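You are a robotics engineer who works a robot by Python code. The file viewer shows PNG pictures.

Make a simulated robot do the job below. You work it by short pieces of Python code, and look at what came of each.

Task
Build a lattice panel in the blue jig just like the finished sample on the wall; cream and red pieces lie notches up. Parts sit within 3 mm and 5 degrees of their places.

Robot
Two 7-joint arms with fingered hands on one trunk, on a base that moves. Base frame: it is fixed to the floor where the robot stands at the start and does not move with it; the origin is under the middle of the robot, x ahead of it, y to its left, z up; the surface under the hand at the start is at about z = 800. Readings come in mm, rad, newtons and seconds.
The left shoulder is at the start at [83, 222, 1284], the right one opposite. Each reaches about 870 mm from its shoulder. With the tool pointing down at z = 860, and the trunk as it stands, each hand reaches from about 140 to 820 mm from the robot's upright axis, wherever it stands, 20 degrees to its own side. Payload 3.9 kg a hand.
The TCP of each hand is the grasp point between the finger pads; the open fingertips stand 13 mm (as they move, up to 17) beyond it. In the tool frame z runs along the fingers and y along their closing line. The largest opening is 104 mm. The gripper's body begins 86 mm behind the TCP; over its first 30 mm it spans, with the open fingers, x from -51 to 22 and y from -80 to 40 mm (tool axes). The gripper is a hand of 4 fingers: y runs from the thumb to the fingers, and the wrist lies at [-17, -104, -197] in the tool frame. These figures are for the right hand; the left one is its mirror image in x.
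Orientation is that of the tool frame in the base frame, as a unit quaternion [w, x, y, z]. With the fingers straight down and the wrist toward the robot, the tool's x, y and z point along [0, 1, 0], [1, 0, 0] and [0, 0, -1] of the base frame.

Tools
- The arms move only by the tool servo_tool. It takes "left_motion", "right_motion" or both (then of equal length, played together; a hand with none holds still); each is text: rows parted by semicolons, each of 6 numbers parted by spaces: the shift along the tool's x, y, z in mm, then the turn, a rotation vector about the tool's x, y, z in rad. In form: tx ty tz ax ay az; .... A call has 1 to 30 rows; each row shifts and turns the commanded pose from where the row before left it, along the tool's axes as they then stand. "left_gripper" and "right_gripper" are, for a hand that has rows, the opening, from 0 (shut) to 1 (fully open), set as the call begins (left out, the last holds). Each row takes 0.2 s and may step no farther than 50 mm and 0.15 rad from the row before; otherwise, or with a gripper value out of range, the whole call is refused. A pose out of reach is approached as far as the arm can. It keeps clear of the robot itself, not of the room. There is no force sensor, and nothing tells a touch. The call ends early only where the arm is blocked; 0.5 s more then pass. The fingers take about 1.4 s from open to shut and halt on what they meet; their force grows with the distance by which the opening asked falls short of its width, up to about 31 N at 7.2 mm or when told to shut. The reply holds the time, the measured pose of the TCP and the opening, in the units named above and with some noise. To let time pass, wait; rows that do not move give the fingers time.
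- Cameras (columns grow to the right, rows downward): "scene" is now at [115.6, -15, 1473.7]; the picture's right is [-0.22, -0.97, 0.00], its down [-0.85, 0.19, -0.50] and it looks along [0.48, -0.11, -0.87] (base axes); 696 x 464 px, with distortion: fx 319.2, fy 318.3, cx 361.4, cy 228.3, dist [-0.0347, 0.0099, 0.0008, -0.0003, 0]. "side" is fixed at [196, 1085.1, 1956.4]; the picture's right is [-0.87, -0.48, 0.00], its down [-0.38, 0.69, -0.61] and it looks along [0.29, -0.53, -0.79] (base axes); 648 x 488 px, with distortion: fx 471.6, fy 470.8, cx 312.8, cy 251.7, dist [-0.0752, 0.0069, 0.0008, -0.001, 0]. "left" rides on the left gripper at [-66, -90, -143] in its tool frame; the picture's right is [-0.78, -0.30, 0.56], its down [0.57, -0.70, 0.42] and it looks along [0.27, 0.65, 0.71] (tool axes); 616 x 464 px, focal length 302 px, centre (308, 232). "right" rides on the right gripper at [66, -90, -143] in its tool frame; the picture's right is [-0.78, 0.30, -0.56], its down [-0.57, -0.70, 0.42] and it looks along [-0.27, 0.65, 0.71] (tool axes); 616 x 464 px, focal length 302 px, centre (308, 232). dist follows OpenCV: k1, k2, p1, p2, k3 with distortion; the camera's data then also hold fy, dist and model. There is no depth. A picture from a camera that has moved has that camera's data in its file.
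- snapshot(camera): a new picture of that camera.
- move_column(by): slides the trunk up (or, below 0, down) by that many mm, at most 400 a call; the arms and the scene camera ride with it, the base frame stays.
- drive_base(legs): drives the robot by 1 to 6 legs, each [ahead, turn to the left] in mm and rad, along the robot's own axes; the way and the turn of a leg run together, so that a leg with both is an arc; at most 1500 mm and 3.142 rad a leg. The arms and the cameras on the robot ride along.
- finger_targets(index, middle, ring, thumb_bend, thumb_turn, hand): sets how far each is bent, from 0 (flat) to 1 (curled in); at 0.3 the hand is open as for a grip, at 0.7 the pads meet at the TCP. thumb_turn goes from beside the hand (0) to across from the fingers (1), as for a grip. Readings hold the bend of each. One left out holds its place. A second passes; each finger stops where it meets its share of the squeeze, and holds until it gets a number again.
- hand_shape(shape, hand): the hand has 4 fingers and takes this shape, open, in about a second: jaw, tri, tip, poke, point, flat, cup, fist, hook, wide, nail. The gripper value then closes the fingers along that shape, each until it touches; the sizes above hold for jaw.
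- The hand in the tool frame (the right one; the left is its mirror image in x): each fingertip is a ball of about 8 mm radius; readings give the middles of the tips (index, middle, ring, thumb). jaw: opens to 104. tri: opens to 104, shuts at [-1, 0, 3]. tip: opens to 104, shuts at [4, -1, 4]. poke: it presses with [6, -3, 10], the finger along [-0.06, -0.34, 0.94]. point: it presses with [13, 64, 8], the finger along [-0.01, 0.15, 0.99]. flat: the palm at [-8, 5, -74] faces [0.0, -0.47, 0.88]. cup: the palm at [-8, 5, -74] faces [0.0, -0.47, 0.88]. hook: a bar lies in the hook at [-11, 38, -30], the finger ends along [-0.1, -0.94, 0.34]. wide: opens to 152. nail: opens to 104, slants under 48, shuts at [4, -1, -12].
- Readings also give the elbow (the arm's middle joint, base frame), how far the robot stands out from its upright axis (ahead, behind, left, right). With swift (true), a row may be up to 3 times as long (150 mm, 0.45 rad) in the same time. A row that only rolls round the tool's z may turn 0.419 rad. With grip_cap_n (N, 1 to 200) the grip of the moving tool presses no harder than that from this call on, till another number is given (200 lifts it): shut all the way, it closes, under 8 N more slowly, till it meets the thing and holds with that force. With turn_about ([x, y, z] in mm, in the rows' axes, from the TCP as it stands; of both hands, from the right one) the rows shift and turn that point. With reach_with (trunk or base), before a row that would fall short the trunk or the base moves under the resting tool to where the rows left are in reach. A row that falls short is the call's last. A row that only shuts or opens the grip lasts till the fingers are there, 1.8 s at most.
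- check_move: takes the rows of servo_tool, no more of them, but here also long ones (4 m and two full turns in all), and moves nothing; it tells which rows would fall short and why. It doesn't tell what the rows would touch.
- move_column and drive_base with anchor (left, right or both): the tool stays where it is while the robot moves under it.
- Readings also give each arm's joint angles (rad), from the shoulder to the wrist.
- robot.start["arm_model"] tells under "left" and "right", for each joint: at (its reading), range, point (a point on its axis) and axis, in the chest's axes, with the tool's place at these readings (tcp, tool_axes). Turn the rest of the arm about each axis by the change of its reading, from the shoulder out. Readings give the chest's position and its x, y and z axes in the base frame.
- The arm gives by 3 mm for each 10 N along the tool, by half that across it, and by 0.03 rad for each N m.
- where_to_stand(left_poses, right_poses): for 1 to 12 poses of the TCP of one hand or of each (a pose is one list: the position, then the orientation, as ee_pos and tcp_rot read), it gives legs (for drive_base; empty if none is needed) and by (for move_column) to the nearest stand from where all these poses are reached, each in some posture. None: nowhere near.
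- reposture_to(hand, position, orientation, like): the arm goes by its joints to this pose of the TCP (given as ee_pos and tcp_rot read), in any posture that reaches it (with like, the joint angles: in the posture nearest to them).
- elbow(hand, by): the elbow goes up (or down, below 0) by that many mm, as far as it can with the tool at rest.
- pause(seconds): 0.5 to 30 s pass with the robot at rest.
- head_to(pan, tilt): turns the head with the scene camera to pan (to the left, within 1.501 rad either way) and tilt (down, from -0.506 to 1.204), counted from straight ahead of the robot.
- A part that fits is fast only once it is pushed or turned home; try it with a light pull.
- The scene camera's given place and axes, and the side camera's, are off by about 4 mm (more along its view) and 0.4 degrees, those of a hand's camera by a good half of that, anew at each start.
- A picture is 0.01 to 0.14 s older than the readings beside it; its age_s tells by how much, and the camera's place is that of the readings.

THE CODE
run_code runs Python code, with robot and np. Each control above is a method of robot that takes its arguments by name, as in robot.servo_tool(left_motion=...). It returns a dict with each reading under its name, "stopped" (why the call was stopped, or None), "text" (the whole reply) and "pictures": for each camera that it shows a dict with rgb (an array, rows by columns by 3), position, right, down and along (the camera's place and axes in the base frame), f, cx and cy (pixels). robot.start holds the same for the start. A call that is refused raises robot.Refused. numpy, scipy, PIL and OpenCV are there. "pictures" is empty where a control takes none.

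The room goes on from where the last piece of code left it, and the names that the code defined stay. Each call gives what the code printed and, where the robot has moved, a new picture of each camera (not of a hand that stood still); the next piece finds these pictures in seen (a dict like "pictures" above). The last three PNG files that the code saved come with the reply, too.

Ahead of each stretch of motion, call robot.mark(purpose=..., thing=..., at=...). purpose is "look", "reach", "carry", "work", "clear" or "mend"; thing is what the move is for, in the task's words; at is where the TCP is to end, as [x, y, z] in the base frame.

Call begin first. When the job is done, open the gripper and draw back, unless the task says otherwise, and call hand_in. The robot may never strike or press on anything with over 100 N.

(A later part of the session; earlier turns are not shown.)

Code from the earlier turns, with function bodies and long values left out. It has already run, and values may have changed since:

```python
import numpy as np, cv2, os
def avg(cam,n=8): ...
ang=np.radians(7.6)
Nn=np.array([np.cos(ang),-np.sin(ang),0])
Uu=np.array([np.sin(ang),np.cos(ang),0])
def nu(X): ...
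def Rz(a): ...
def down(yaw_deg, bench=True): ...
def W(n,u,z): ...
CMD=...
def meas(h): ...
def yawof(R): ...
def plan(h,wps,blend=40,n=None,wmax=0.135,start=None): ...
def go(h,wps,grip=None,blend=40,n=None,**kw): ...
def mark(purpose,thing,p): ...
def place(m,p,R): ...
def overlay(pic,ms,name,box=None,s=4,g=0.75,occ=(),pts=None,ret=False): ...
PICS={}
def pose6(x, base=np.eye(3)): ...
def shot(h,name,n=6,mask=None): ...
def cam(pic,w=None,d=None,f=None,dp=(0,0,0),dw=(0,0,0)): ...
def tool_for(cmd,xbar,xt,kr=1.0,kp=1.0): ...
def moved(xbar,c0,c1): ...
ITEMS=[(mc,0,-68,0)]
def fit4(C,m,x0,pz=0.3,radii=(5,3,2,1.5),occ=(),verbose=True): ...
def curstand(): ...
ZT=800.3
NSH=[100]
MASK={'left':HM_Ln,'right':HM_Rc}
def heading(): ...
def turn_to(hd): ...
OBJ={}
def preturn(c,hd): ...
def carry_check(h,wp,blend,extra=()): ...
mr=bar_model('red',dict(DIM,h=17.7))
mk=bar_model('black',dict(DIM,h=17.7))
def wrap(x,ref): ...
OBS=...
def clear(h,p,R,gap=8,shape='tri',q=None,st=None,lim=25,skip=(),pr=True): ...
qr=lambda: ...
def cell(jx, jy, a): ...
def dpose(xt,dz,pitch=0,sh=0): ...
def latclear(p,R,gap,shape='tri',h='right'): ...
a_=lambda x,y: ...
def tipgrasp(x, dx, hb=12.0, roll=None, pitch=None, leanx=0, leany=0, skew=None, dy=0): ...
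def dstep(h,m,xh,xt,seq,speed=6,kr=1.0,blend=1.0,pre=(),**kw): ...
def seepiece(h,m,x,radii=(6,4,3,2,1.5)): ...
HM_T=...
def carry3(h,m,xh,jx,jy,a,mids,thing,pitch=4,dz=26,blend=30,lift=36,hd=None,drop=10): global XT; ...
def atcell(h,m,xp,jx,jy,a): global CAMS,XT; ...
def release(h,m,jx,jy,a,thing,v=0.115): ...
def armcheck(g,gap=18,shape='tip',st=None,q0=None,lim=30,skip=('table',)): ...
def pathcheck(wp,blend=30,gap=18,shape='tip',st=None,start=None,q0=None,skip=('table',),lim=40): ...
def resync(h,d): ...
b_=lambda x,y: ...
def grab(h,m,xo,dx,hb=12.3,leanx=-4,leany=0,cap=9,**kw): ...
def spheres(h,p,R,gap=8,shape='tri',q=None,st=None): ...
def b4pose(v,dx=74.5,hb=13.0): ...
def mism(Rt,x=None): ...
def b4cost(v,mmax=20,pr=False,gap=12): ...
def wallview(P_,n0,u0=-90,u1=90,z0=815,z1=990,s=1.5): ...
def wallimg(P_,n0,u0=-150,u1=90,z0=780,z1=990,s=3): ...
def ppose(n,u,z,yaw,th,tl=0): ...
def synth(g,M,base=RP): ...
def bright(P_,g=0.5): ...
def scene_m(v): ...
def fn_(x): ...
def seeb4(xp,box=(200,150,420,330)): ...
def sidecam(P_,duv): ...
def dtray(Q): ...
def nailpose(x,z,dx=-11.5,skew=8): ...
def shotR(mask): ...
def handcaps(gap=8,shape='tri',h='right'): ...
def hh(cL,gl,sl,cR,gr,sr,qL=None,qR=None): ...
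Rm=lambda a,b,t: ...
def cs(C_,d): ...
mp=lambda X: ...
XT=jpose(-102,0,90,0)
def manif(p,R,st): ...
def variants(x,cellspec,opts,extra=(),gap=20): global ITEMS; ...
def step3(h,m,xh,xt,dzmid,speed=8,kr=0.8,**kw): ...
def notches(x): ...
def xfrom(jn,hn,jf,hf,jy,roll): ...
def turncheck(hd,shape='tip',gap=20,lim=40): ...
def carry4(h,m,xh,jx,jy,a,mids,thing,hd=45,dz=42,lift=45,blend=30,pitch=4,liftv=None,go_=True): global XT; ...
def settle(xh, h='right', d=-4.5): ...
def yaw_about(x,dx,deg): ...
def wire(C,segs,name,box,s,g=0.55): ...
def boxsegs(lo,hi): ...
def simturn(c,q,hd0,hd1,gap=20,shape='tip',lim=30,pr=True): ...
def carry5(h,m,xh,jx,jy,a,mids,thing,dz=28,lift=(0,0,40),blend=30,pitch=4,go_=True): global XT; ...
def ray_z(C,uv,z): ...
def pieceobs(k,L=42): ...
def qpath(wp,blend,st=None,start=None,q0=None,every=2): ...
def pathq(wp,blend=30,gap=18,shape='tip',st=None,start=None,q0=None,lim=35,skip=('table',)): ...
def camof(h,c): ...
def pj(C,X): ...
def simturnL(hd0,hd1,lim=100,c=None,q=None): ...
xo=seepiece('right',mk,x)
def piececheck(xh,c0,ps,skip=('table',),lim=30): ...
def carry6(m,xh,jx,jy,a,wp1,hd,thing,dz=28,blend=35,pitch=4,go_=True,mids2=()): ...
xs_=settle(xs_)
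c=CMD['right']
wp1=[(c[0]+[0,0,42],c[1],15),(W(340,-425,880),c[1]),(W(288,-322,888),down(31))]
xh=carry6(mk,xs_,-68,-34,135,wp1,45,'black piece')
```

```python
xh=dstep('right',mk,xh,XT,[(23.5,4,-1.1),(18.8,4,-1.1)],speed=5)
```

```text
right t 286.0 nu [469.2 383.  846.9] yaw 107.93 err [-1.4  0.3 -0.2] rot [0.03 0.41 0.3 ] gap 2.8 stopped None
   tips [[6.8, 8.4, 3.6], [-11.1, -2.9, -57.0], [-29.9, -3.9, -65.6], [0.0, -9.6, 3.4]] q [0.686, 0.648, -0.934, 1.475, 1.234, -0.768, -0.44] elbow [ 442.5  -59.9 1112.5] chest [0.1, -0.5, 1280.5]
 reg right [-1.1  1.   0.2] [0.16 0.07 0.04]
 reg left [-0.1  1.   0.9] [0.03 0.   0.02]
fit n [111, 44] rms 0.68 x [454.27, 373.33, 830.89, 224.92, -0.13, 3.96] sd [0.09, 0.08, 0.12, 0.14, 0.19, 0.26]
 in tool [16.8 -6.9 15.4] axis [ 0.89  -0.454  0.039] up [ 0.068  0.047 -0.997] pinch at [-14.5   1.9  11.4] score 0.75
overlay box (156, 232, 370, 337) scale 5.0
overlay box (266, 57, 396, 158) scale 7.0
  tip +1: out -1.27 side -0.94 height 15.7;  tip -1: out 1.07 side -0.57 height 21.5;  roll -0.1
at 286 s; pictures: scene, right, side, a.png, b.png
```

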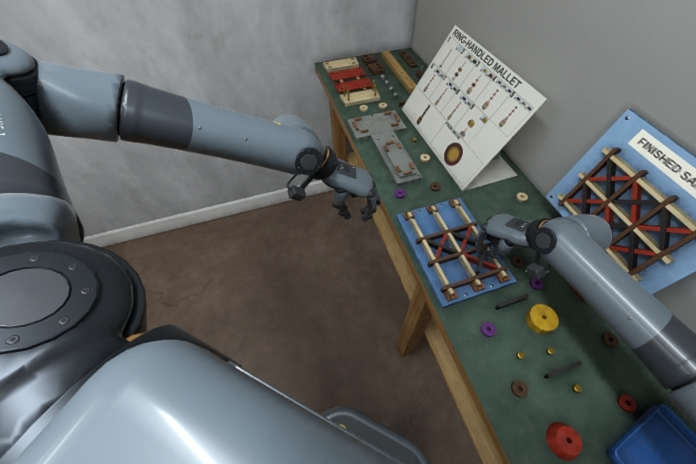

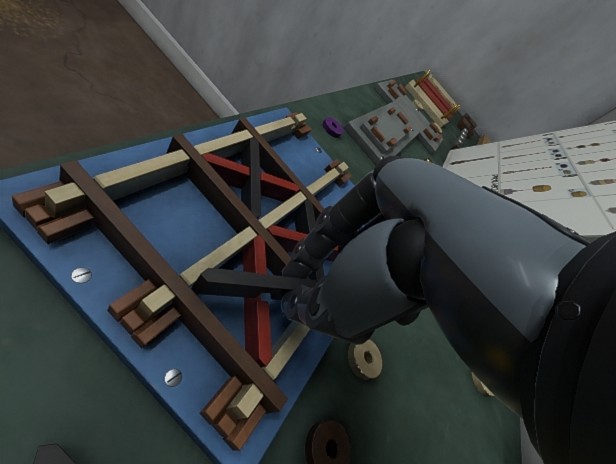

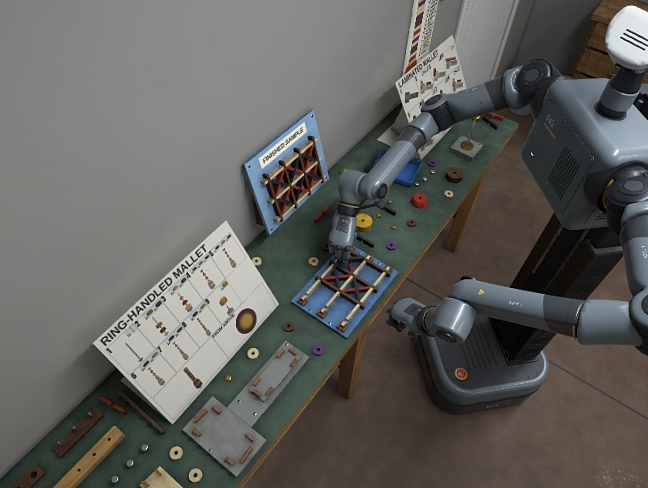

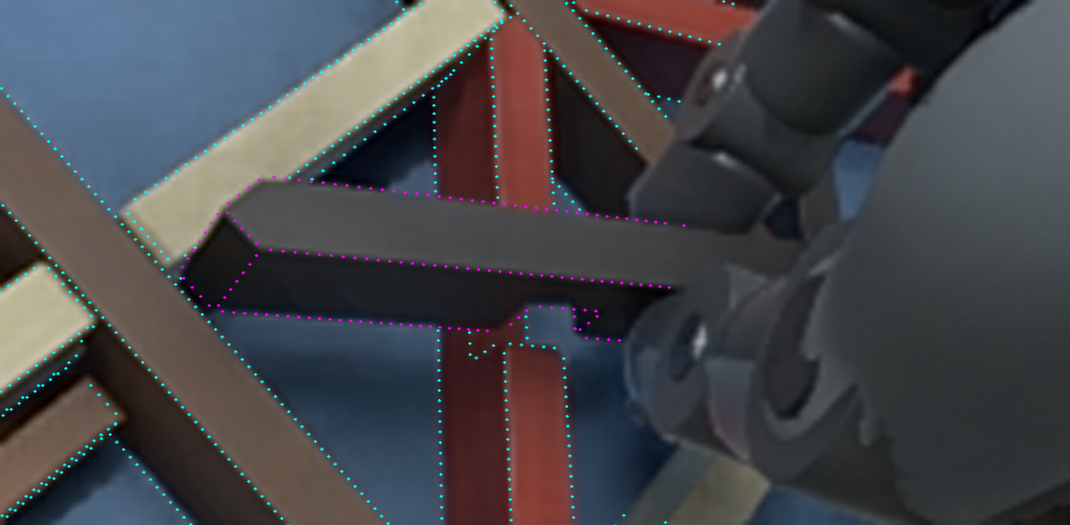

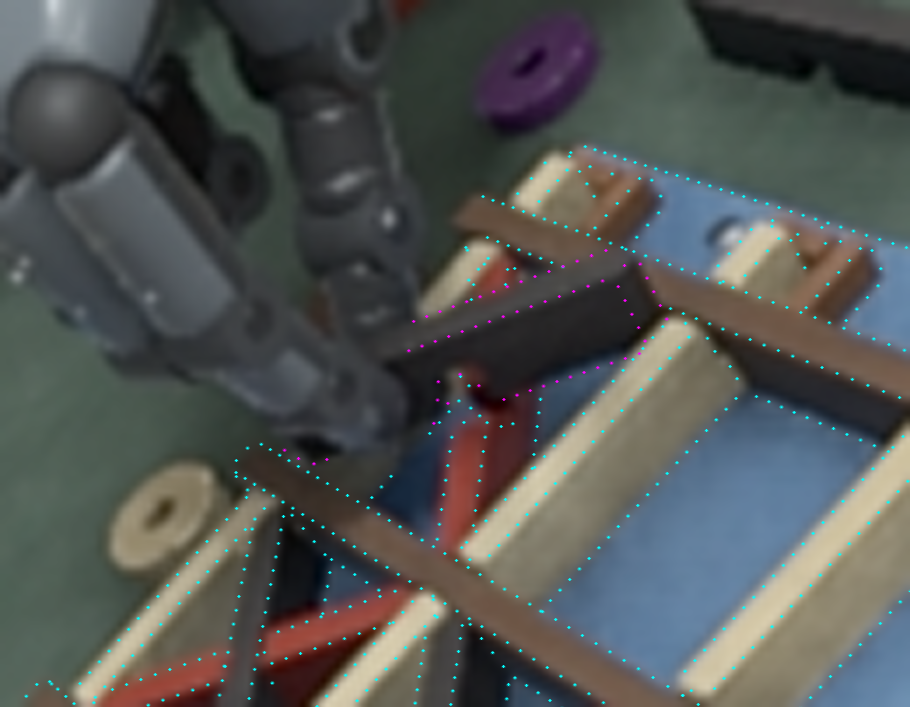

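```python
xh=dstep('right',mk,xh,XT,[(18.8,4,0.3),(15,0,0.3),(10.5,0,0)],speed=3)
```

```text
right t 287.2 nu [468.7 383.8 838.2] yaw 108.43 err [-2.3  1.5  0.5] rot [0.13 0.22 0.73] gap 2.1 stopped None
   tips [[6.8, 8.4, 3.6], [-11.1, -2.9, -57.0], [-29.9, -3.9, -65.6], [0.0, -9.6, 3.4]] q [0.723, 0.611, -0.934, 1.386, 1.316, -0.822, -0.49] elbow [ 442.   -43.7 1113.8] chest [0.0, -0.6, 1280.5]
 reg right [-0.4  0.5  0.3] [0.02 0.04 0.11]
 reg left [-0.2  1.   1.1] [ 0.02 -0.    0.02]
fit n [95, 37] rms 0.67 x [454.42, 371.81, 823.1, 225.52, 0.43, 0.02] sd [0.12, 0.1, 0.13, 0.16, 0.25, 0.3]
 in tool [17.  -7.2 15.9] axis [ 0.889 -0.457  0.037] up [ 0.068  0.052 -0.996] pinch at [-14.8   1.8  12. ] score 0.73
overlay box (156, 232, 369, 337) scale 5.0
overlay box (270, 59, 399, 163) scale 7.0
  tip +1: out -0.20 side 0.67 height 10.8;  tip -1: out 0.20 side 0.18 height 10.8;  roll 0.4
at 287 s; pictures: scene, right, side, a.png, b.png
```

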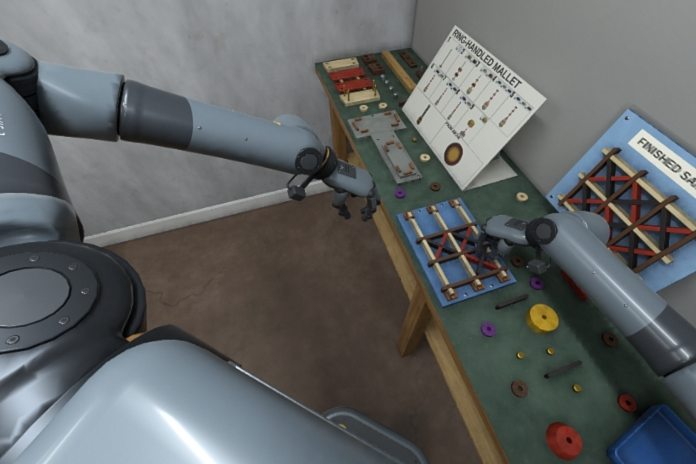

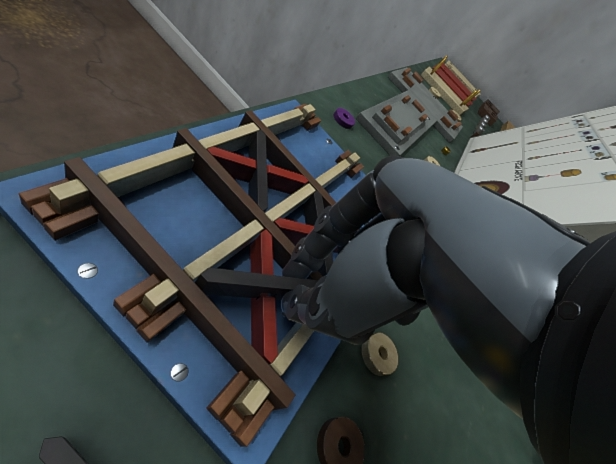

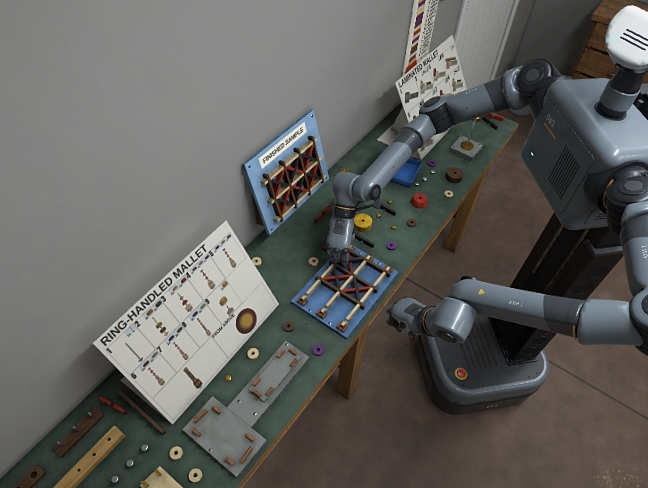

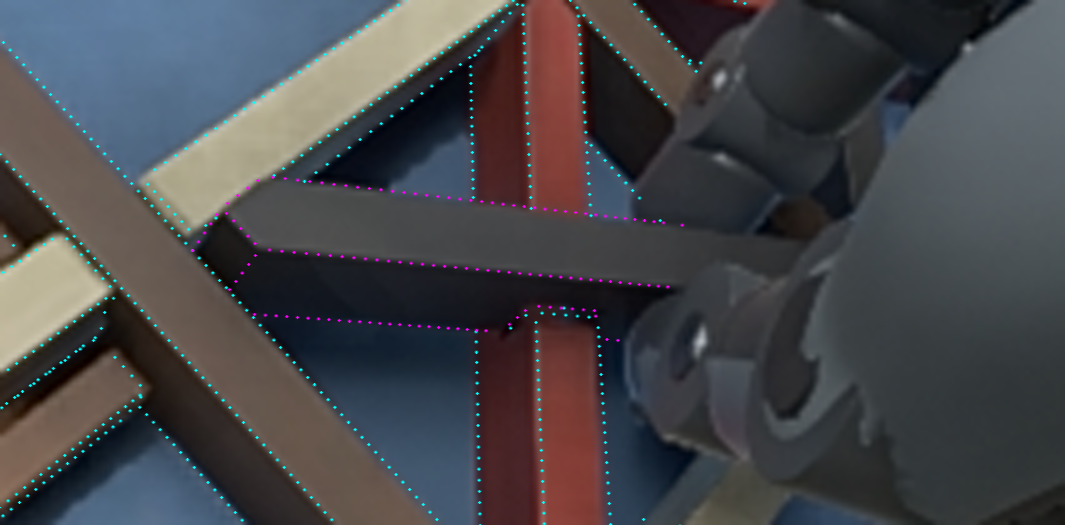

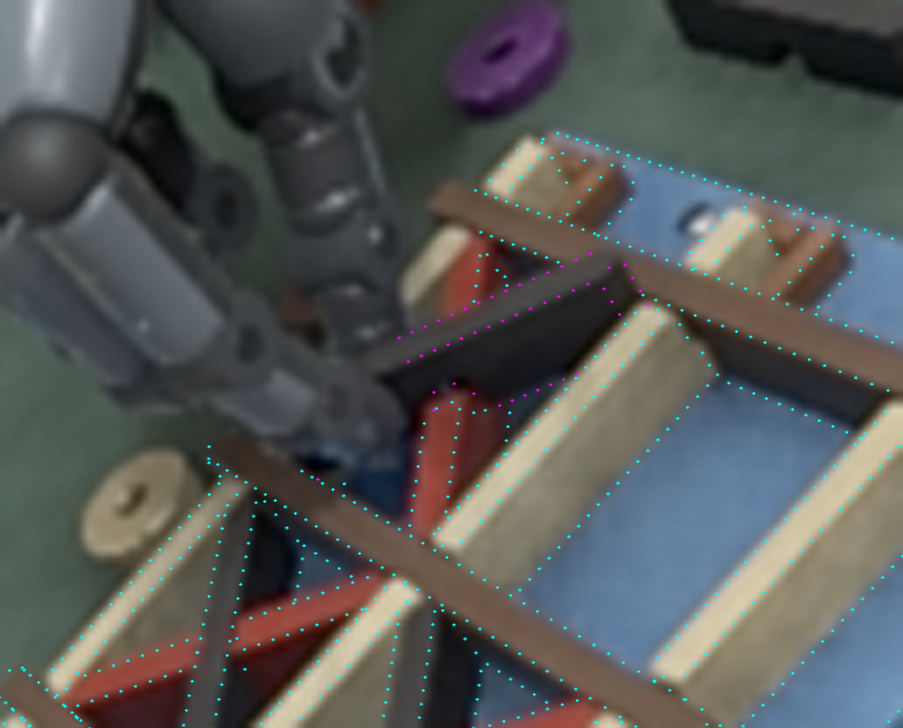

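```python
xh=dstep('right',mk,xh,XT,[(6.5,0,0)],speed=2.5)
print(latclear(*meas('right'),2,'tip'),latclear(*meas('right'),10,'tip'))
```

```text
right t 288.1 nu [468.7 383.2 833.6] yaw 107.84 err [-2.   0.9  0.2] rot [-0.02  0.43  0.5 ] gap 2.1 stopped None
   tips [[6.8, 8.4, 3.6], [-11.1, -2.9, -57.0], [-29.9, -3.9, -65.6], [0.0, -9.6, 3.4]] q [0.714, 0.606, -0.932, 1.377, 1.319, -0.813, -0.494] elbow [ 441.5  -44.7 1110. ] chest [0.0, -0.5, 1280.5]
 reg right [-0.7  0.2  0.1] [0.05 0.05 0.1 ]
 reg left [-0.2  1.1  1. ] [ 0.02 -0.    0.02]
fit n [82, 32] rms 0.61 x [454.35, 370.77, 818.68, 224.9, 2.9, -0.1] sd [0.17, 0.16, 0.13, 0.17, 0.54, 0.33]
 in tool [16.5 -8.  15.7] axis [ 0.89  -0.455  0.04 ] up [ 0.093  0.096 -0.991] pinch at [-14.8   1.4  11.8] score 0.77
overlay box (156, 232, 369, 339) scale 5.0
overlay box (272, 61, 401, 164) scale 7.0
  tip +1: out 0.58 side 0.91 height 6.5;  tip -1: out -0.58 side 1.31 height 6.3;  roll 2.9
{'index': 2.4, 'middle': 24.0, 'thumb': -0.4} {'index': 1.7, 'middle': 24.0, 'thumb': -2.3}
at 288 s; pictures: scene, right, side, a.png, b.png
```

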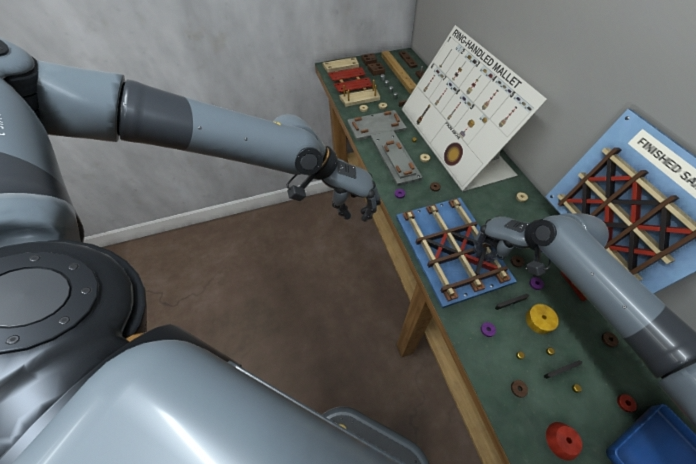

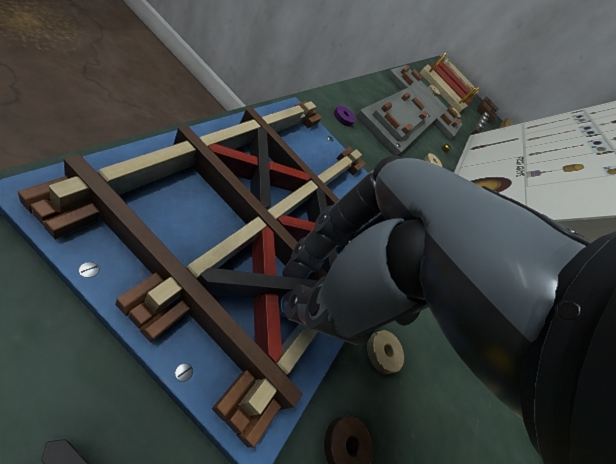

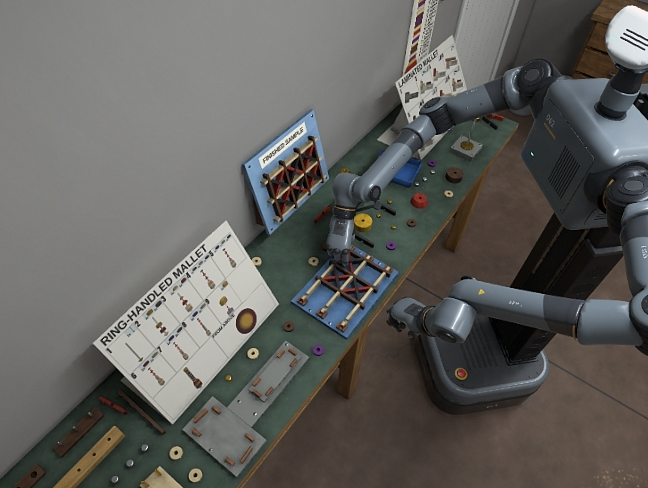

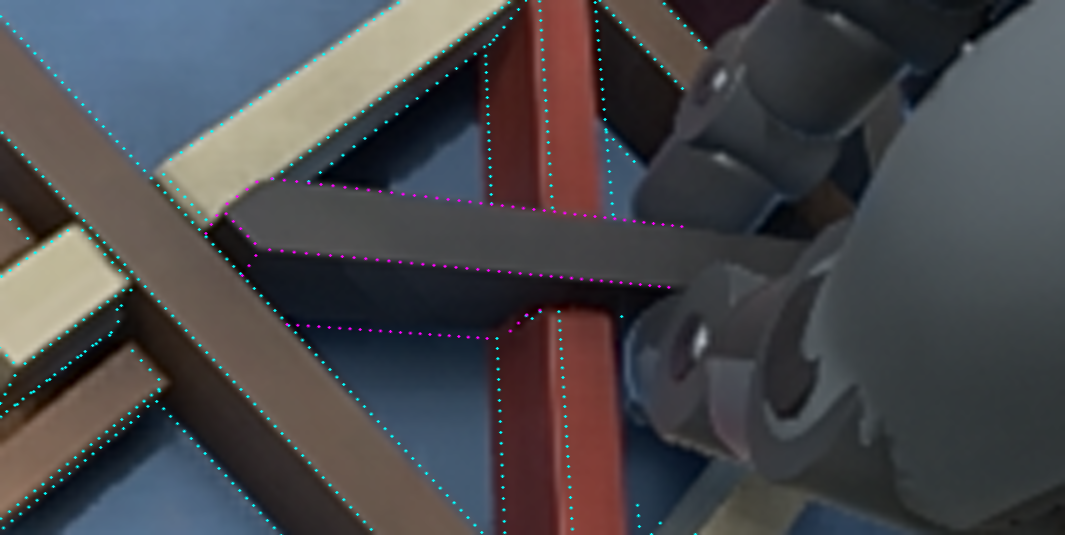

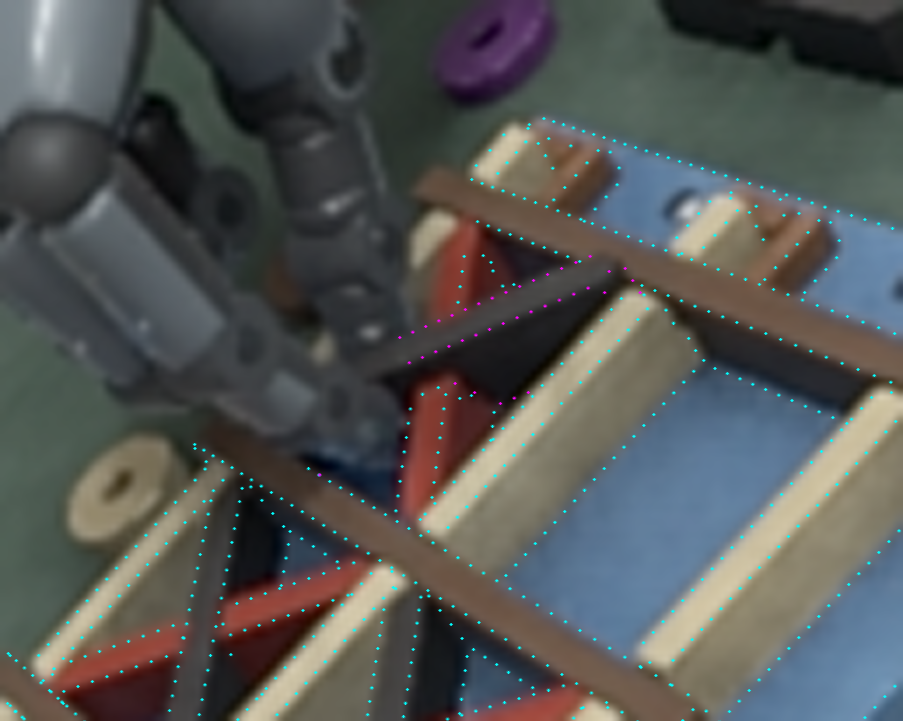

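```python
x=release('right',mk,-68,-34,135,'black piece',v=0.105)
```

```text
right t 289.4 nu [468.7 383.4 833.4] yaw 107.84 err [-2.   1.1  0. ] rot [-0.02  0.43  0.5 ] gap 10.4 stopped None
   tips [[7.6, 12.5, 3.9], [-10.7, -2.9, -51.6], [-30.0, -5.9, -59.0], [0.3, -14.0, 3.7]] q [0.716, 0.604, -0.932, 1.375, 1.319, -0.813, -0.494] elbow [ 442.3  -41.5 1113.4] chest [0.0, -0.5, 1280.5]
 reg right [-0.6  0.3  0.1] [0.05 0.05 0.1 ]
 reg left [-0.2  1.   1. ] [ 0.02 -0.    0.03]
fit n [94, 24] rms 0.69 x [453.62, 371.68, 812.42, 224.21, 0.16, 0.34] sd [0.2, 0.16, 0.17, 0.23, 0.26, 0.48]
 in tool [16.6 -7.4 21.9] axis [ 0.894 -0.445  0.048] up [ 0.079  0.05  -0.996] pinch at [-15.1   1.7  17.8] score 0.83
overlay box (153, 236, 364, 341) scale 5.0
overlay box (274, 66, 403, 167) scale 7.0
  tip +1: out 0.45 side -0.75 height -0.1;  tip -1: out -0.46 side 0.65 height 0.4;  roll 0.2
at 289 s; pictures: scene, right, side, a.png, b.png
```

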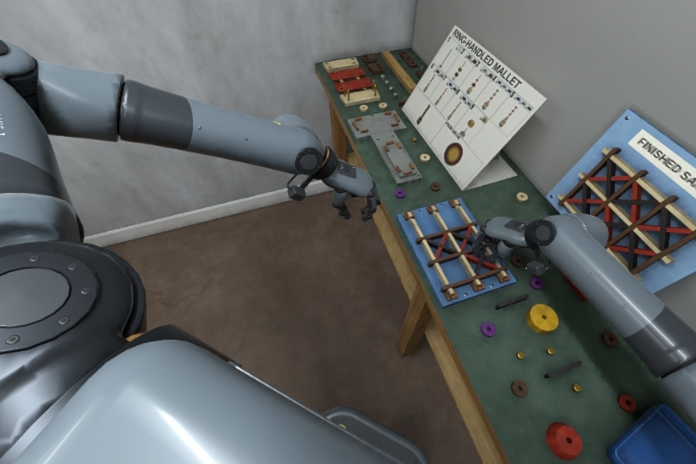

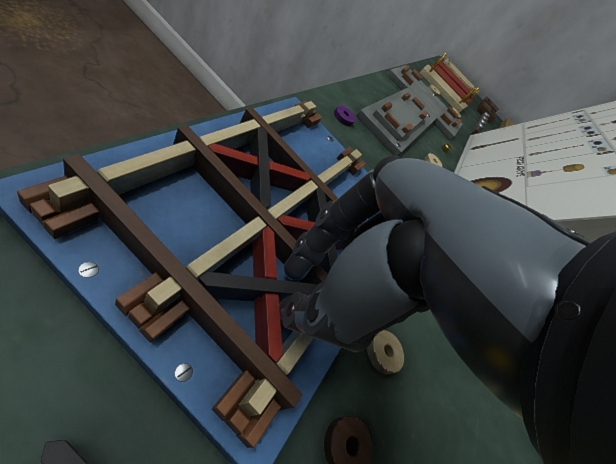

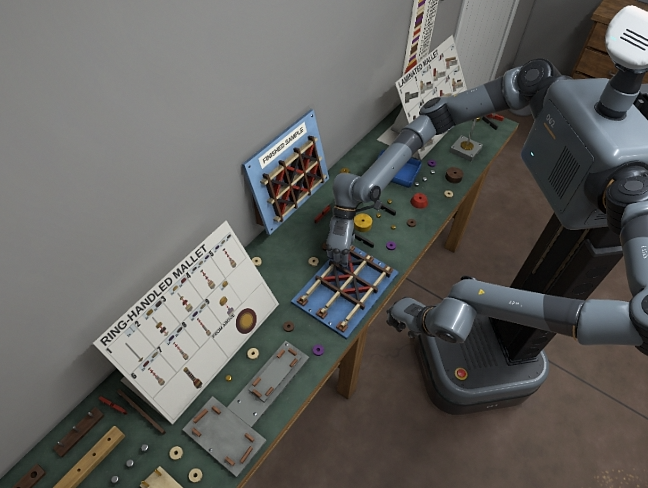

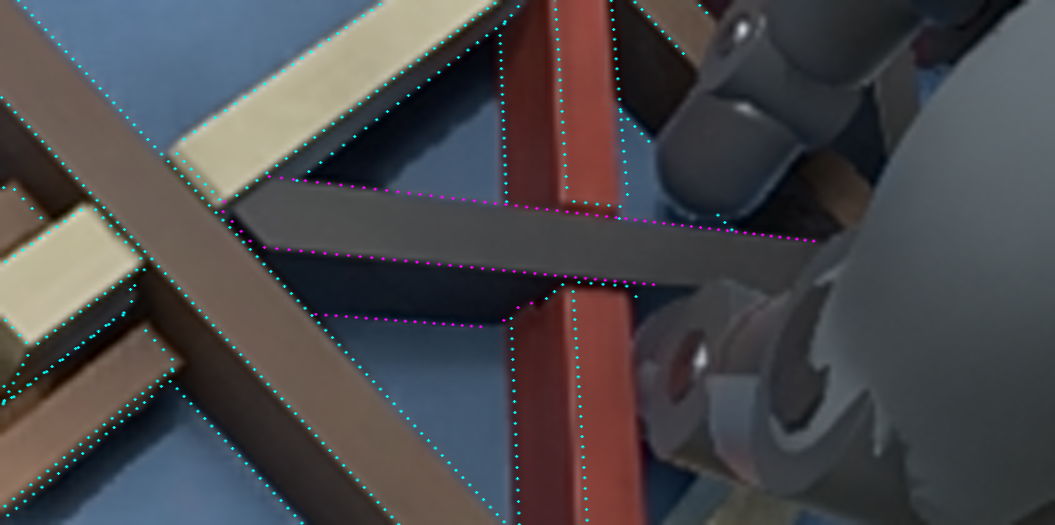

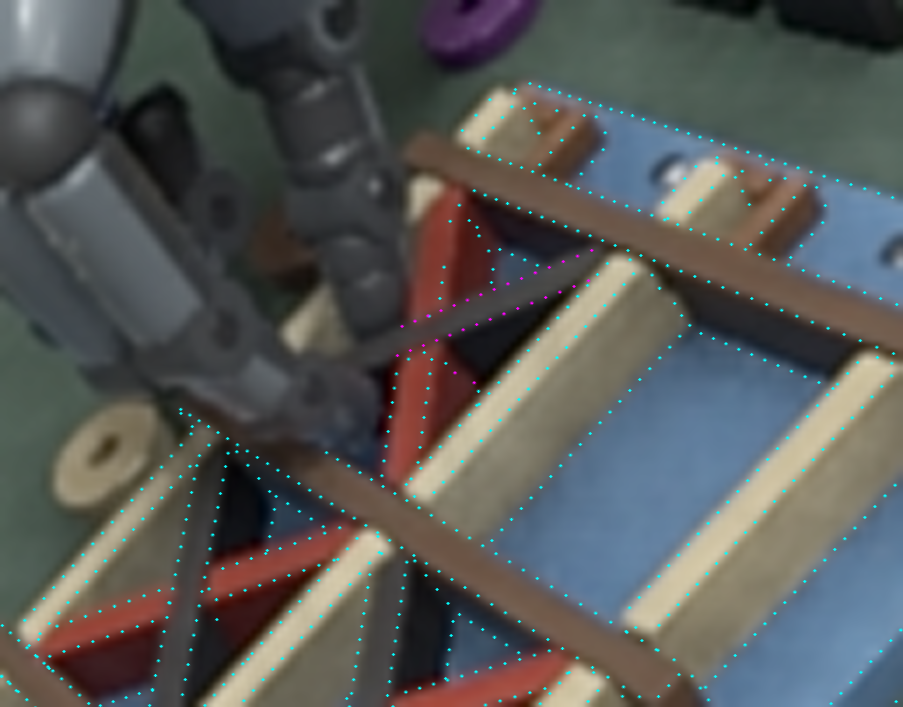

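```python
ITEMS.append((mk,-68,-34,135)); ITEMS[10]=(mr,-67.7,-33.9,45.3)
Sc=PICS['scene_m30']
xs={}
for k,m,x0 in (('k6',mk,OBJ['k6']+[-8,-4,0,0,0,0]),('r5',mr,OBJ['r5']+[-12,-2,0,0,0,0])):
    xs[k]=fit4(Sc,m,x0,radii=(4,3,2,1.5))
overlay(Sc,[place(mk,*pose6(xs['k6'])),place(mr,*pose6(xs['r5']))],'b.png',s=8)
print([ (k,round(p['S']['clock'],1)) for k,p in PICS.items() if 'S' in p and 271<p['S']['clock']<278])
f5=OBS.pop('r5')
c=CMD['right']; up=(c[0]+[0,0,36],c[1],14)
g=tipgrasp(OBJ['r5'],13,12.3,leanx=0); print(nu(g[0]),yawof(g[1]))
for hd,P,yw in ((-12,(350,-250,885),75),(-5,(375,-205,885),80),(5,(400,-150,885),80)):
    P1=(W(*P),down(yw)); pre=preturn(P1,hd); print('hd',hd,'pre',nu(pre[0]),round(yawof(pre[1])))
    q=pathq([up,(pre[0],pre[1])],30,12)
    c2_,st_=simturn(pre,q,heading(),hd,lim=45)
    q2=pathq([(W(305,-300,880),down(80)),(W(310,-450,875),down(78)),(g[0]+[0,0,42],g[1],25),(g[0],g[1],8)],50,18,st=st_,start=c2_,q0=q,lim=45)
```

```text
fit n [32] rms 0.38 x [382.65, -540.54, 800.29, 155.86] sd [0.52, 0.37, 0.3, 0.4]
fit n [41] rms 0.45 x [388.78, -587.94, 800.29, 188.42] sd [0.52, 0.31, 0.3, 0.46]
overlay box (542, 244, 628, 331) scale 8.0
[('r222', 272.1), ('r223', 272.1), ('r224', 274.1), ('r225', 275.2), ('r226', 276.9)]
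[ 393.2 -587.9  815.9] 74.8
hd -12 pre [400.8 154.8 885. ] 132
   9 rows q [ 0.3   1.29 -0.79  2.22  1.51 -0.85 -0.79] marg 0.29 dq 0.16 e 0.2 q6max -0.81 elbow [ 450. -245. 1193.] {}
   turn {'rod': (11.1, 'wrist', -7), 'cone': (32.7, 'index', 26), 'browndisk': (42.7, 'index', 0)}
   17 rows q [ 0.66  0.95 -0.67  0.65  1.9  -1.46 -1.97] marg 0.29 dq 0.20 e 0.2 q6max -0.83 elbow [ 154. -470. 1164.] {'rod': (31.9, 'palm'), 'cap2': (36.7, 'ring'), 'k6': (14.0, 'index')}
hd -5 pre [398.6 153.  885. ] 130
   9 rows q [ 0.28  1.3  -0.79  2.24  1.48 -0.82 -0.75] marg 0.27 dq 0.16 e 0.2 q6max -0.81 elbow [ 448. -249. 1195.] {}
   turn {'rod': (16.3, 'wrist', -5), 'cone': (32.7, 'index', 26), 'browndisk': (42.7, 'index', 1)}
   18 rows q [ 0.44  1.13 -0.6   0.8   2.02 -1.41 -1.96] marg 0.23 dq 0.22 e 0.3 q6max -0.67 elbow [ 148. -482. 1172.] {'rod': (14.3, 'wrist'), 'browndisk': (42.0, 'index'), 'cap2': (36.7, 'ring'), 'k6': (14.0, 'index')}
hd 5 pre [403.3 139.7 885. ] 120
   9 rows q [ 0.19  1.37 -0.77  2.3   1.35 -0.7  -0.54] marg 0.21 dq 0.17 e 0.2 q6max -0.70 elbow [ 440. -270. 1210.] {}
   turn {'cone': (32.7, 'index', 28), 'browndisk': (43.6, 'thumb', 7)}
   19 rows q [ 0.43  1.39 -1.12  0.79  2.65 -1.28 -2.17] marg 0.05 dq 0.41 e 2.0 q6max -0.40 elbow [ 198. -481. 1223.] {'rod': (20.5, 'wrist'), 'browndisk': (40.8, 'index'), 'cap2': (36.7, 'ring'), 'k6': (14.0, 'index')}
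at 289 s; pictures: b.png
```

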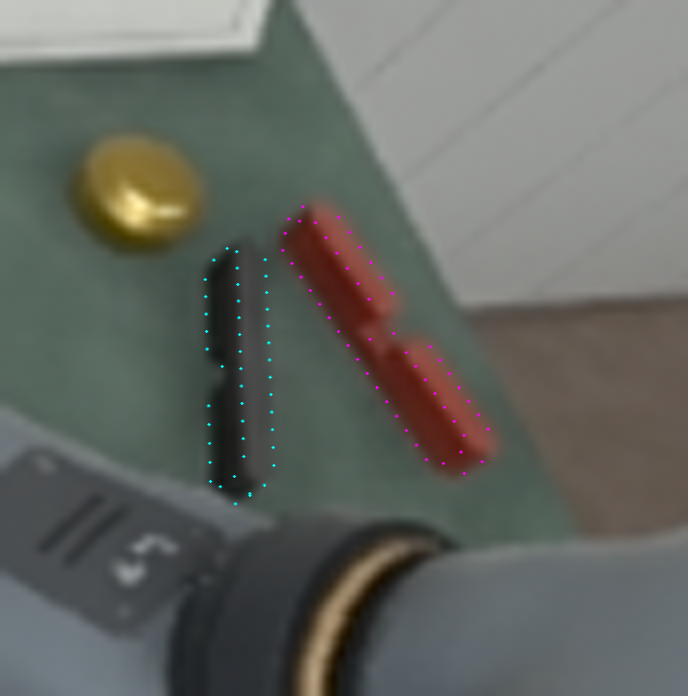

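```python
OBJ['k6']=np.array([394.5,-540,ZT,155.9,0,0]); OBJ['r5']=np.array([400.7,-587,ZT,188.6,0,0])
g=tipgrasp(OBJ['r5'],13,12.3,leanx=0)
for hd,P,yw in ((-12,(322,-245,890),72),(-12,(330,-245,900),62),(-12,(320,-260,885),62)):
    P1=(W(*P),down(yw)); pre=preturn(P1,hd); print('hd',hd,'pre',nu(pre[0]),round(yawof(pre[1])))
    q=pathq([up,(pre[0],pre[1])],30,12)
    c2_,st_=simturn(pre,q,heading(),hd,lim=45)
    q2=pathq([(W(295,-335,882),down(68)),(W(310,-460,875),down(74)),(g[0]+[0,0,42],g[1],25),(g[0],g[1],8)],60,18,st=st_,start=c2_,q0=q,lim=45)
```

```text
hd -12 pre [381.2 134.1 890. ] 129
   9 rows q [ 0.21  1.38 -0.78  2.33  1.44 -0.76 -0.69] marg 0.18 dq 0.17 e 0.2 q6max -0.76 elbow [ 443. -266. 1212.] {}
   turn {'rod': (34.0, 'wr6', -3), 'cone': (37.7, 'index', 26)}
   17 rows q [ 0.64  0.97 -0.66  0.68  1.91 -1.45 -1.95] marg 0.19 dq 0.20 e 0.2 q6max -0.67 elbow [ 148. -473. 1163.] {'cap2': (37.9, 'middle'), 'k6': (14.0, 'index')}
hd -12 pre [385.6 140.8 900. ] 119
   9 rows q [ 0.17  1.4  -0.76  2.38  1.27 -0.69 -0.43] marg 0.13 dq 0.19 e 0.2 q6max -0.69 elbow [ 439. -274. 1217.] {}
   turn {}
   17 rows q [ 0.64  0.97 -0.67  0.67  1.92 -1.44 -1.95] marg 0.15 dq 0.28 e 0.3 q6max -0.63 elbow [ 149. -473. 1164.] {'rod': (44.6, 'ring'), 'cap2': (37.9, 'middle'), 'k6': (14.0, 'index')}
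hd -12 pre [392.7 124.2 885. ] 119
   10 rows q [ 0.13  1.43 -0.76  2.36  1.31 -0.65 -0.5 ] marg 0.16 dq 0.17 e 0.2 q6max -0.65 elbow [ 435. -281. 1224.] {}
   turn {'rod': (34.3, 'wr6', 0), 'cone': (32.7, 'index', 28), 'browndisk': (42.7, 'index', 5)}
   16 rows q [ 0.64  0.97 -0.67  0.67  1.92 -1.44 -1.95] marg 0.17 dq 0.32 e 0.3 q6max -0.62 elbow [ 149. -473. 1164.] {'cap2': (37.9, 'middle'), 'k6': (14.0, 'index')}
at 289 s; pictures: none, as the robot has not moved
```

```python
hd=-12; P1=(W(322,-245,890),down(72)); pre=preturn(P1,hd)
wpA=[up,(pre[0],pre[1])]
assert carry_check('right',wpA,25)
ps=plan('right',wpA,25); print([latclear(p,R,11,'tip') for p,R in ps[:3]])
mark('reach','red piece',g[0])
go('right',wpA,blend=25)
turncheck(hd,gap=12); simturnL(heading(),hd,lim=60)
w_=simturn(CMD['right'],qr(),heading(),hd,lim=45)
ok=min(v[0] for a in np.linspace(heading(),hd,25) for v in [clear('right',*simturn(CMD['right'],qr(),heading(),a,pr=False)[0],12,'tip',qr(),(curstand()[0],curstand()[1],np.radians(a)-ang,curstand()[3]),pr=False)['rod']]); print(ok)
assert ok>25
turn_to(hd)
MASK['right']=HM_T
NSH[0]+=1; A=shot('right','r%d'%NSH[0],n=6); C=cam(A)
Sc=avg('scene',8); PICS['scene_m12']=Sc
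wpB=[(W(295,-335,882),down(68)),(W(310,-460,875),down(74)),(g[0]+[0,0,42],g[1],25),(g[0]+[0,0,27],g[1],12)]
pathq(wpB+[(g[0],g[1],8)],60,18,lim=45); carry_check('right',wpB,60,[g])
```

```text
9 every row is in reach
[{'index': 1.8, 'middle': 30.8, 'thumb': 1.7}, {'index': 14.1, 'middle': 44.7, 'thumb': 13.6}, {'index': 29.6, 'middle': 61.7, 'thumb': 28.9}]
right t 291.7 nu [381.  135.9 890.8] yaw 129.18 err [-0.3  1.7  0.8] rot [0.24 0.42 0.51] gap 10.6 stopped None
   tips [[7.6, 12.5, 3.9], [-10.4, -3.6, -46.3], [-30.2, -6.0, -53.5], [0.3, -14.0, 3.7]] q [0.216, 1.372, -0.775, 2.323, 1.463, -0.768, -0.719] elbow [ 441.5 -265.  1210.7] chest [0.2, 0.4, 1281.0]
turn {'rod': (31.6, 'wr6', -3), 'cone': (37.7, 'index', 28)}
   left turn {}
   turn {'rod': (31.6, 'wr6', -3), 'cone': (37.7, 'index', 26)}
31.6
turn took 3.0 heading -11.6 base [   0.3    0.8 1281. ] None
right t 294.7 nu [ 323.3 -241.4  889.8] yaw 73.23 err [ 0.1  0.2 -0.1] rot [0.5  0.12 0.82] gap 10.6 stopped None
   tips [[7.6, 12.5, 3.9], [-10.4, -3.6, -46.3], [-30.2, -6.0, -53.5], [0.3, -14.0, 3.7]] q [0.22, 1.37, -0.773, 2.323, 1.466, -0.773, -0.721] elbow [  25.8 -517.1 1211.2] chest [0.4, 0.8, 1281.0]
left t 294.7 nu [543.2 126.9 932.1] yaw -71.04 err [ 0.3 -0.2  0.4] rot [-0.37  0.19 -0.23] gap 19.8 stopped None
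   tips [[-7.8, 17.9, 4.4], [11.4, 17.7, 3.8], [30.0, -7.0, -54.2], [0.5, -18.5, 2.3]] q [1.192, 1.494, -1.641, 2.053, 1.77, -0.417, -0.459] elbow [ 303.7  428.6 1319.1] chest [0.4, 0.8, 1281.0]
   17 rows q [ 0.63  0.97 -0.65  0.67  1.91 -1.45 -1.95] marg 0.19 dq 0.20 e 0.3 q6max -0.67 elbow [ 150. -471. 1164.] {'cap2': (37.9, 'middle'), 'k6': (14.0, 'index')}
14 every row is in reach
at 295 s; pictures: scene, right, left, side
```

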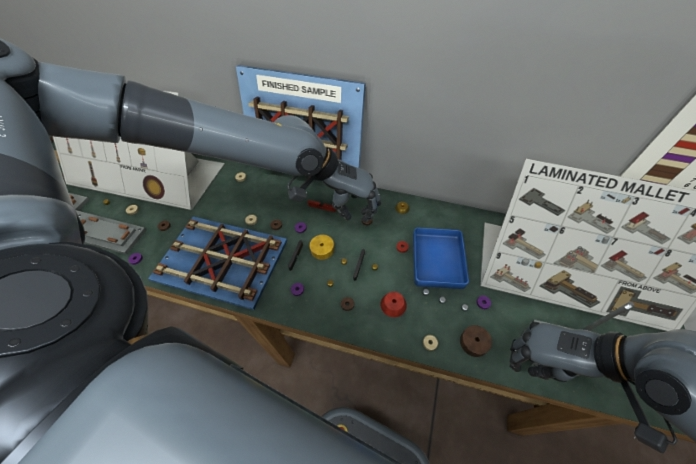

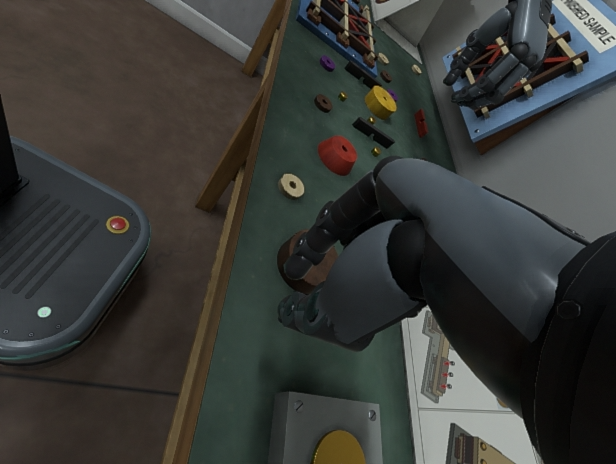

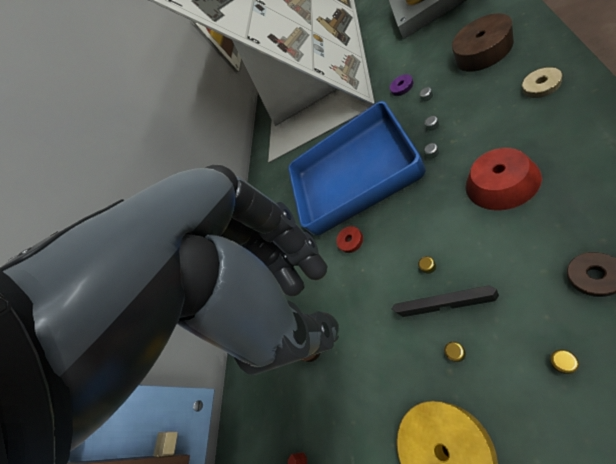

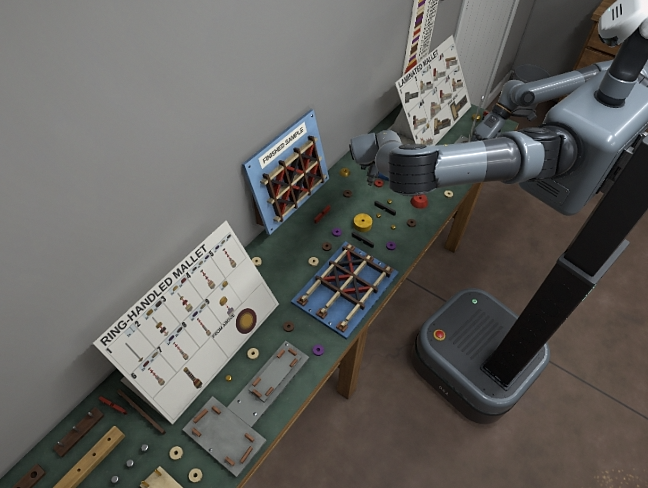

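```python
go('right',wpB,blend=60,grip=0.18)
xo=seepiece('right',mr,OBJ['r5'])
C=cam(PICS['r%d'%NSH[0]])
xk=fit4(C,mk,OBJ['k6'],radii=(6,4,3,2,1.5)); overlay(C,[place(mr,*pose6(xo)),place(mk,*pose6(xk))],'a.png',box=(120,100,420,380),s=4,g=0.55)
```

```text
right t 297.7 nu [ 397.4 -586.9  840.4] yaw 74.64 err [ 5.5  1.8 -2.5] rot [0.52 0.24 1.04] gap 17.5 stopped None
   tips [[8.4, 16.7, 4.1], [-10.4, -3.6, -46.3], [-30.2, -6.0, -53.5], [0.4, -18.5, 2.9]] q [0.621, 1.014, -0.627, 0.757, 1.906, -1.48, -1.899] elbow [ 139.8 -478.8 1173.7] chest [0.1, 0.2, 1281.5]
fit n [74] rms 0.54 x [403.96, -587.22, 800.19, 189.38] sd [0.13, 0.14, 0.29, 0.2]
overlay box (161, 229, 391, 369) scale 4.0
 moved [ 3.3 -0.2 -0.1  0.8  0.   0. ]
 pinch at [10.4 -2.  36.6]
fit n [88] rms 0.58 x [397.83, -539.61, 799.89, 157.05] sd [0.13, 0.19, 0.25, 0.14]
overlay box (120, 100, 420, 380) scale 4.0
at 298 s; pictures: scene, right, side, a.png
```

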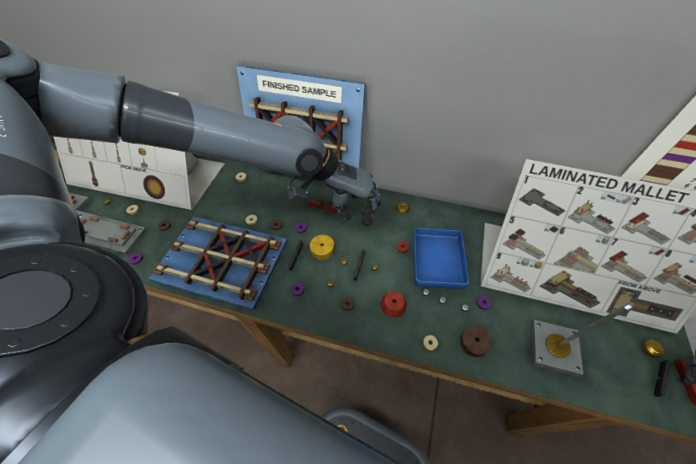

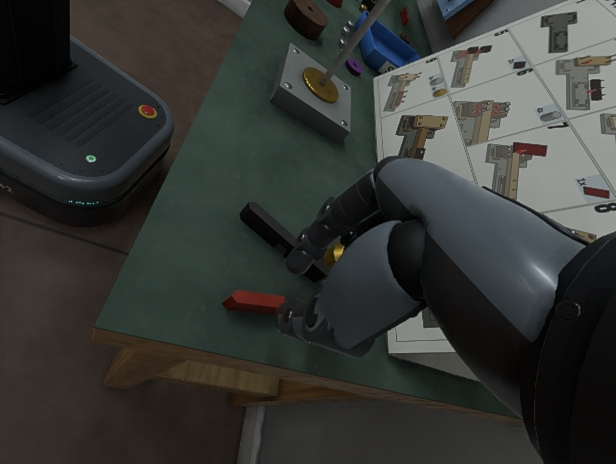

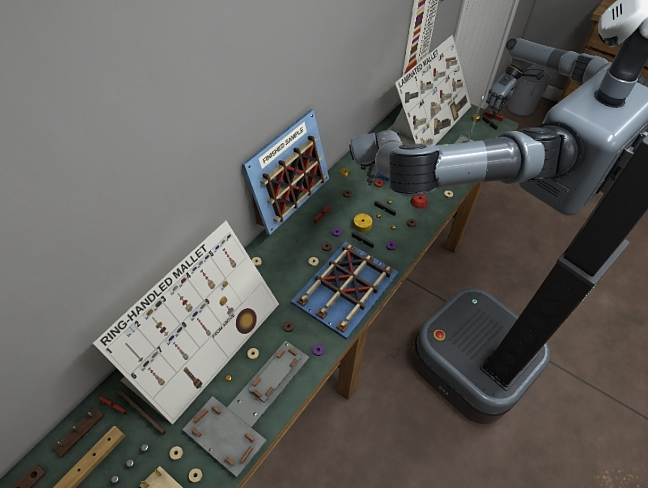

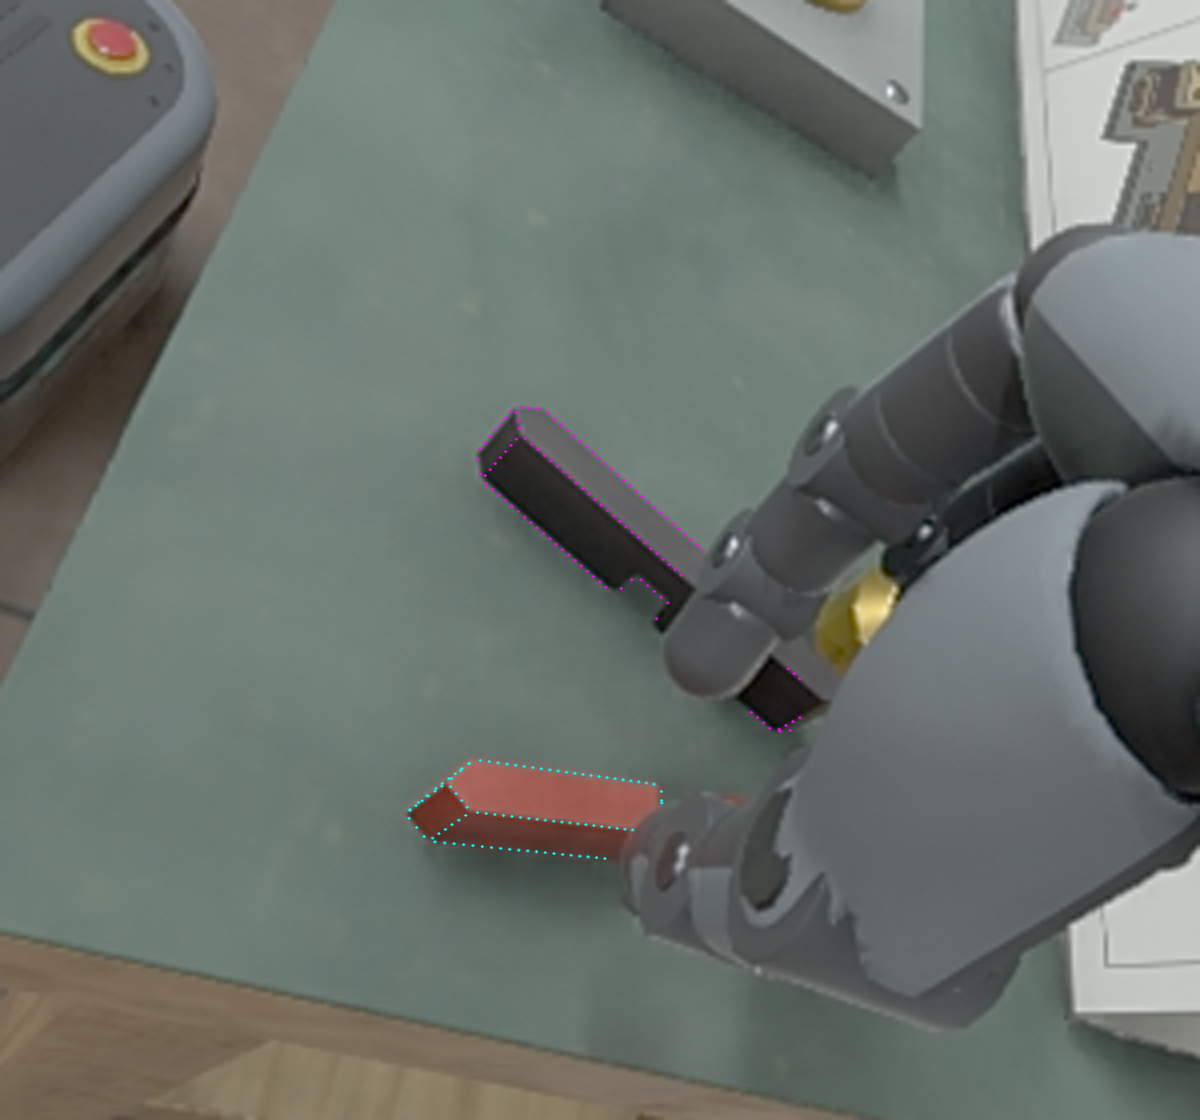

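```python
OBJ['k6']=xk.copy()
CMD['right']=(C['tcp'].copy(),C['Rt'].copy()); print(np.round(C['Rt']@C['Rt'].T,4))
U_,_,V_=np.linalg.svd(CMD['right'][1]); CMD['right']=(CMD['right'][0],U_@V_)
g=tipgrasp(xo,13,12.3,leanx=0); clear('right',*g,18,'tip',lim=25)
xh=grab('right',mr,xo,13,leanx=0)
```

```text
[[ 1. -0.  0.]
 [-0.  1. -0.]
 [ 0. -0.  1.]]
    {'table': (3.2, 'index'), 'k6': (14.8, 'index')}
right t 298.8 nu [ 395.4 -589.2  815.5] yaw 73.95 err [ 0.2 -0.2 -0.4] rot [ 0.04 -0.36 -0.43] gap 17.5 stopped None
   tips [[8.4, 16.7, 4.1], [-10.4, -3.6, -46.3], [-30.2, -6.0, -53.5], [0.4, -18.5, 2.9]] q [0.648, 0.944, -0.625, 0.627, 1.873, -1.466, -1.976] elbow [ 154.7 -466.9 1164.2] chest [0.4, 0.2, 1281.5]
fit n [84] rms 0.66 x [403.94, -587.63, 799.4, 189.04, 0.45, 0.36] sd [0.21, 0.21, 0.43, 0.19, 0.28, 0.26]
 pinch at [13.1 -0.1 12.6] axis [ 0.906 -0.422  0.002] up [ 0.005  0.008 -1.   ] score 0.80
overlay box (200, 224, 395, 359) scale 5.0
 moved [-0.  -0.4 -0.9 -0.3  0.4  0.4]
right t 300.1 nu [ 395.3 -589.4  815.6] yaw 74.06 err [ 0.2 -0.4 -0.3] rot [ 0.04 -0.36 -0.32] gap 4.0 stopped None
   tips [[6.6, 7.3, 4.2], [-11.0, -3.2, -49.7], [-29.9, -6.8, -58.2], [-0.6, -10.3, 2.7]] q [0.648, 0.944, -0.625, 0.628, 1.873, -1.466, -1.976] elbow [ 154.7 -466.9 1164.2] chest [0.2, 0.2, 1281.5]
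   [ 0.83 55.85] [ 405.14 -585.55  799.31  193.08    2.73    0.11]
   [ 0.83 55.83] [ 405.18 -585.5   799.27  193.09    2.67    0.13]
   [ 0.83 55.72] [ 405.17 -585.55  799.3   193.06    2.74    0.13]
fit n [61] rms 0.47 x [405.24, -585.44, 799.15, 193.09, 2.72, 0.17] sd [0.29, 0.24, 0.46, 0.25, 0.32, 0.45]
 pinch at [14.9  1.5 12.8] axis [ 0.875 -0.485 -0.002] up [ 0.022  0.042 -0.999] score 0.83
overlay box (203, 225, 395, 353) scale 5.0
at 300 s; pictures: scene, right, side, a.png
```

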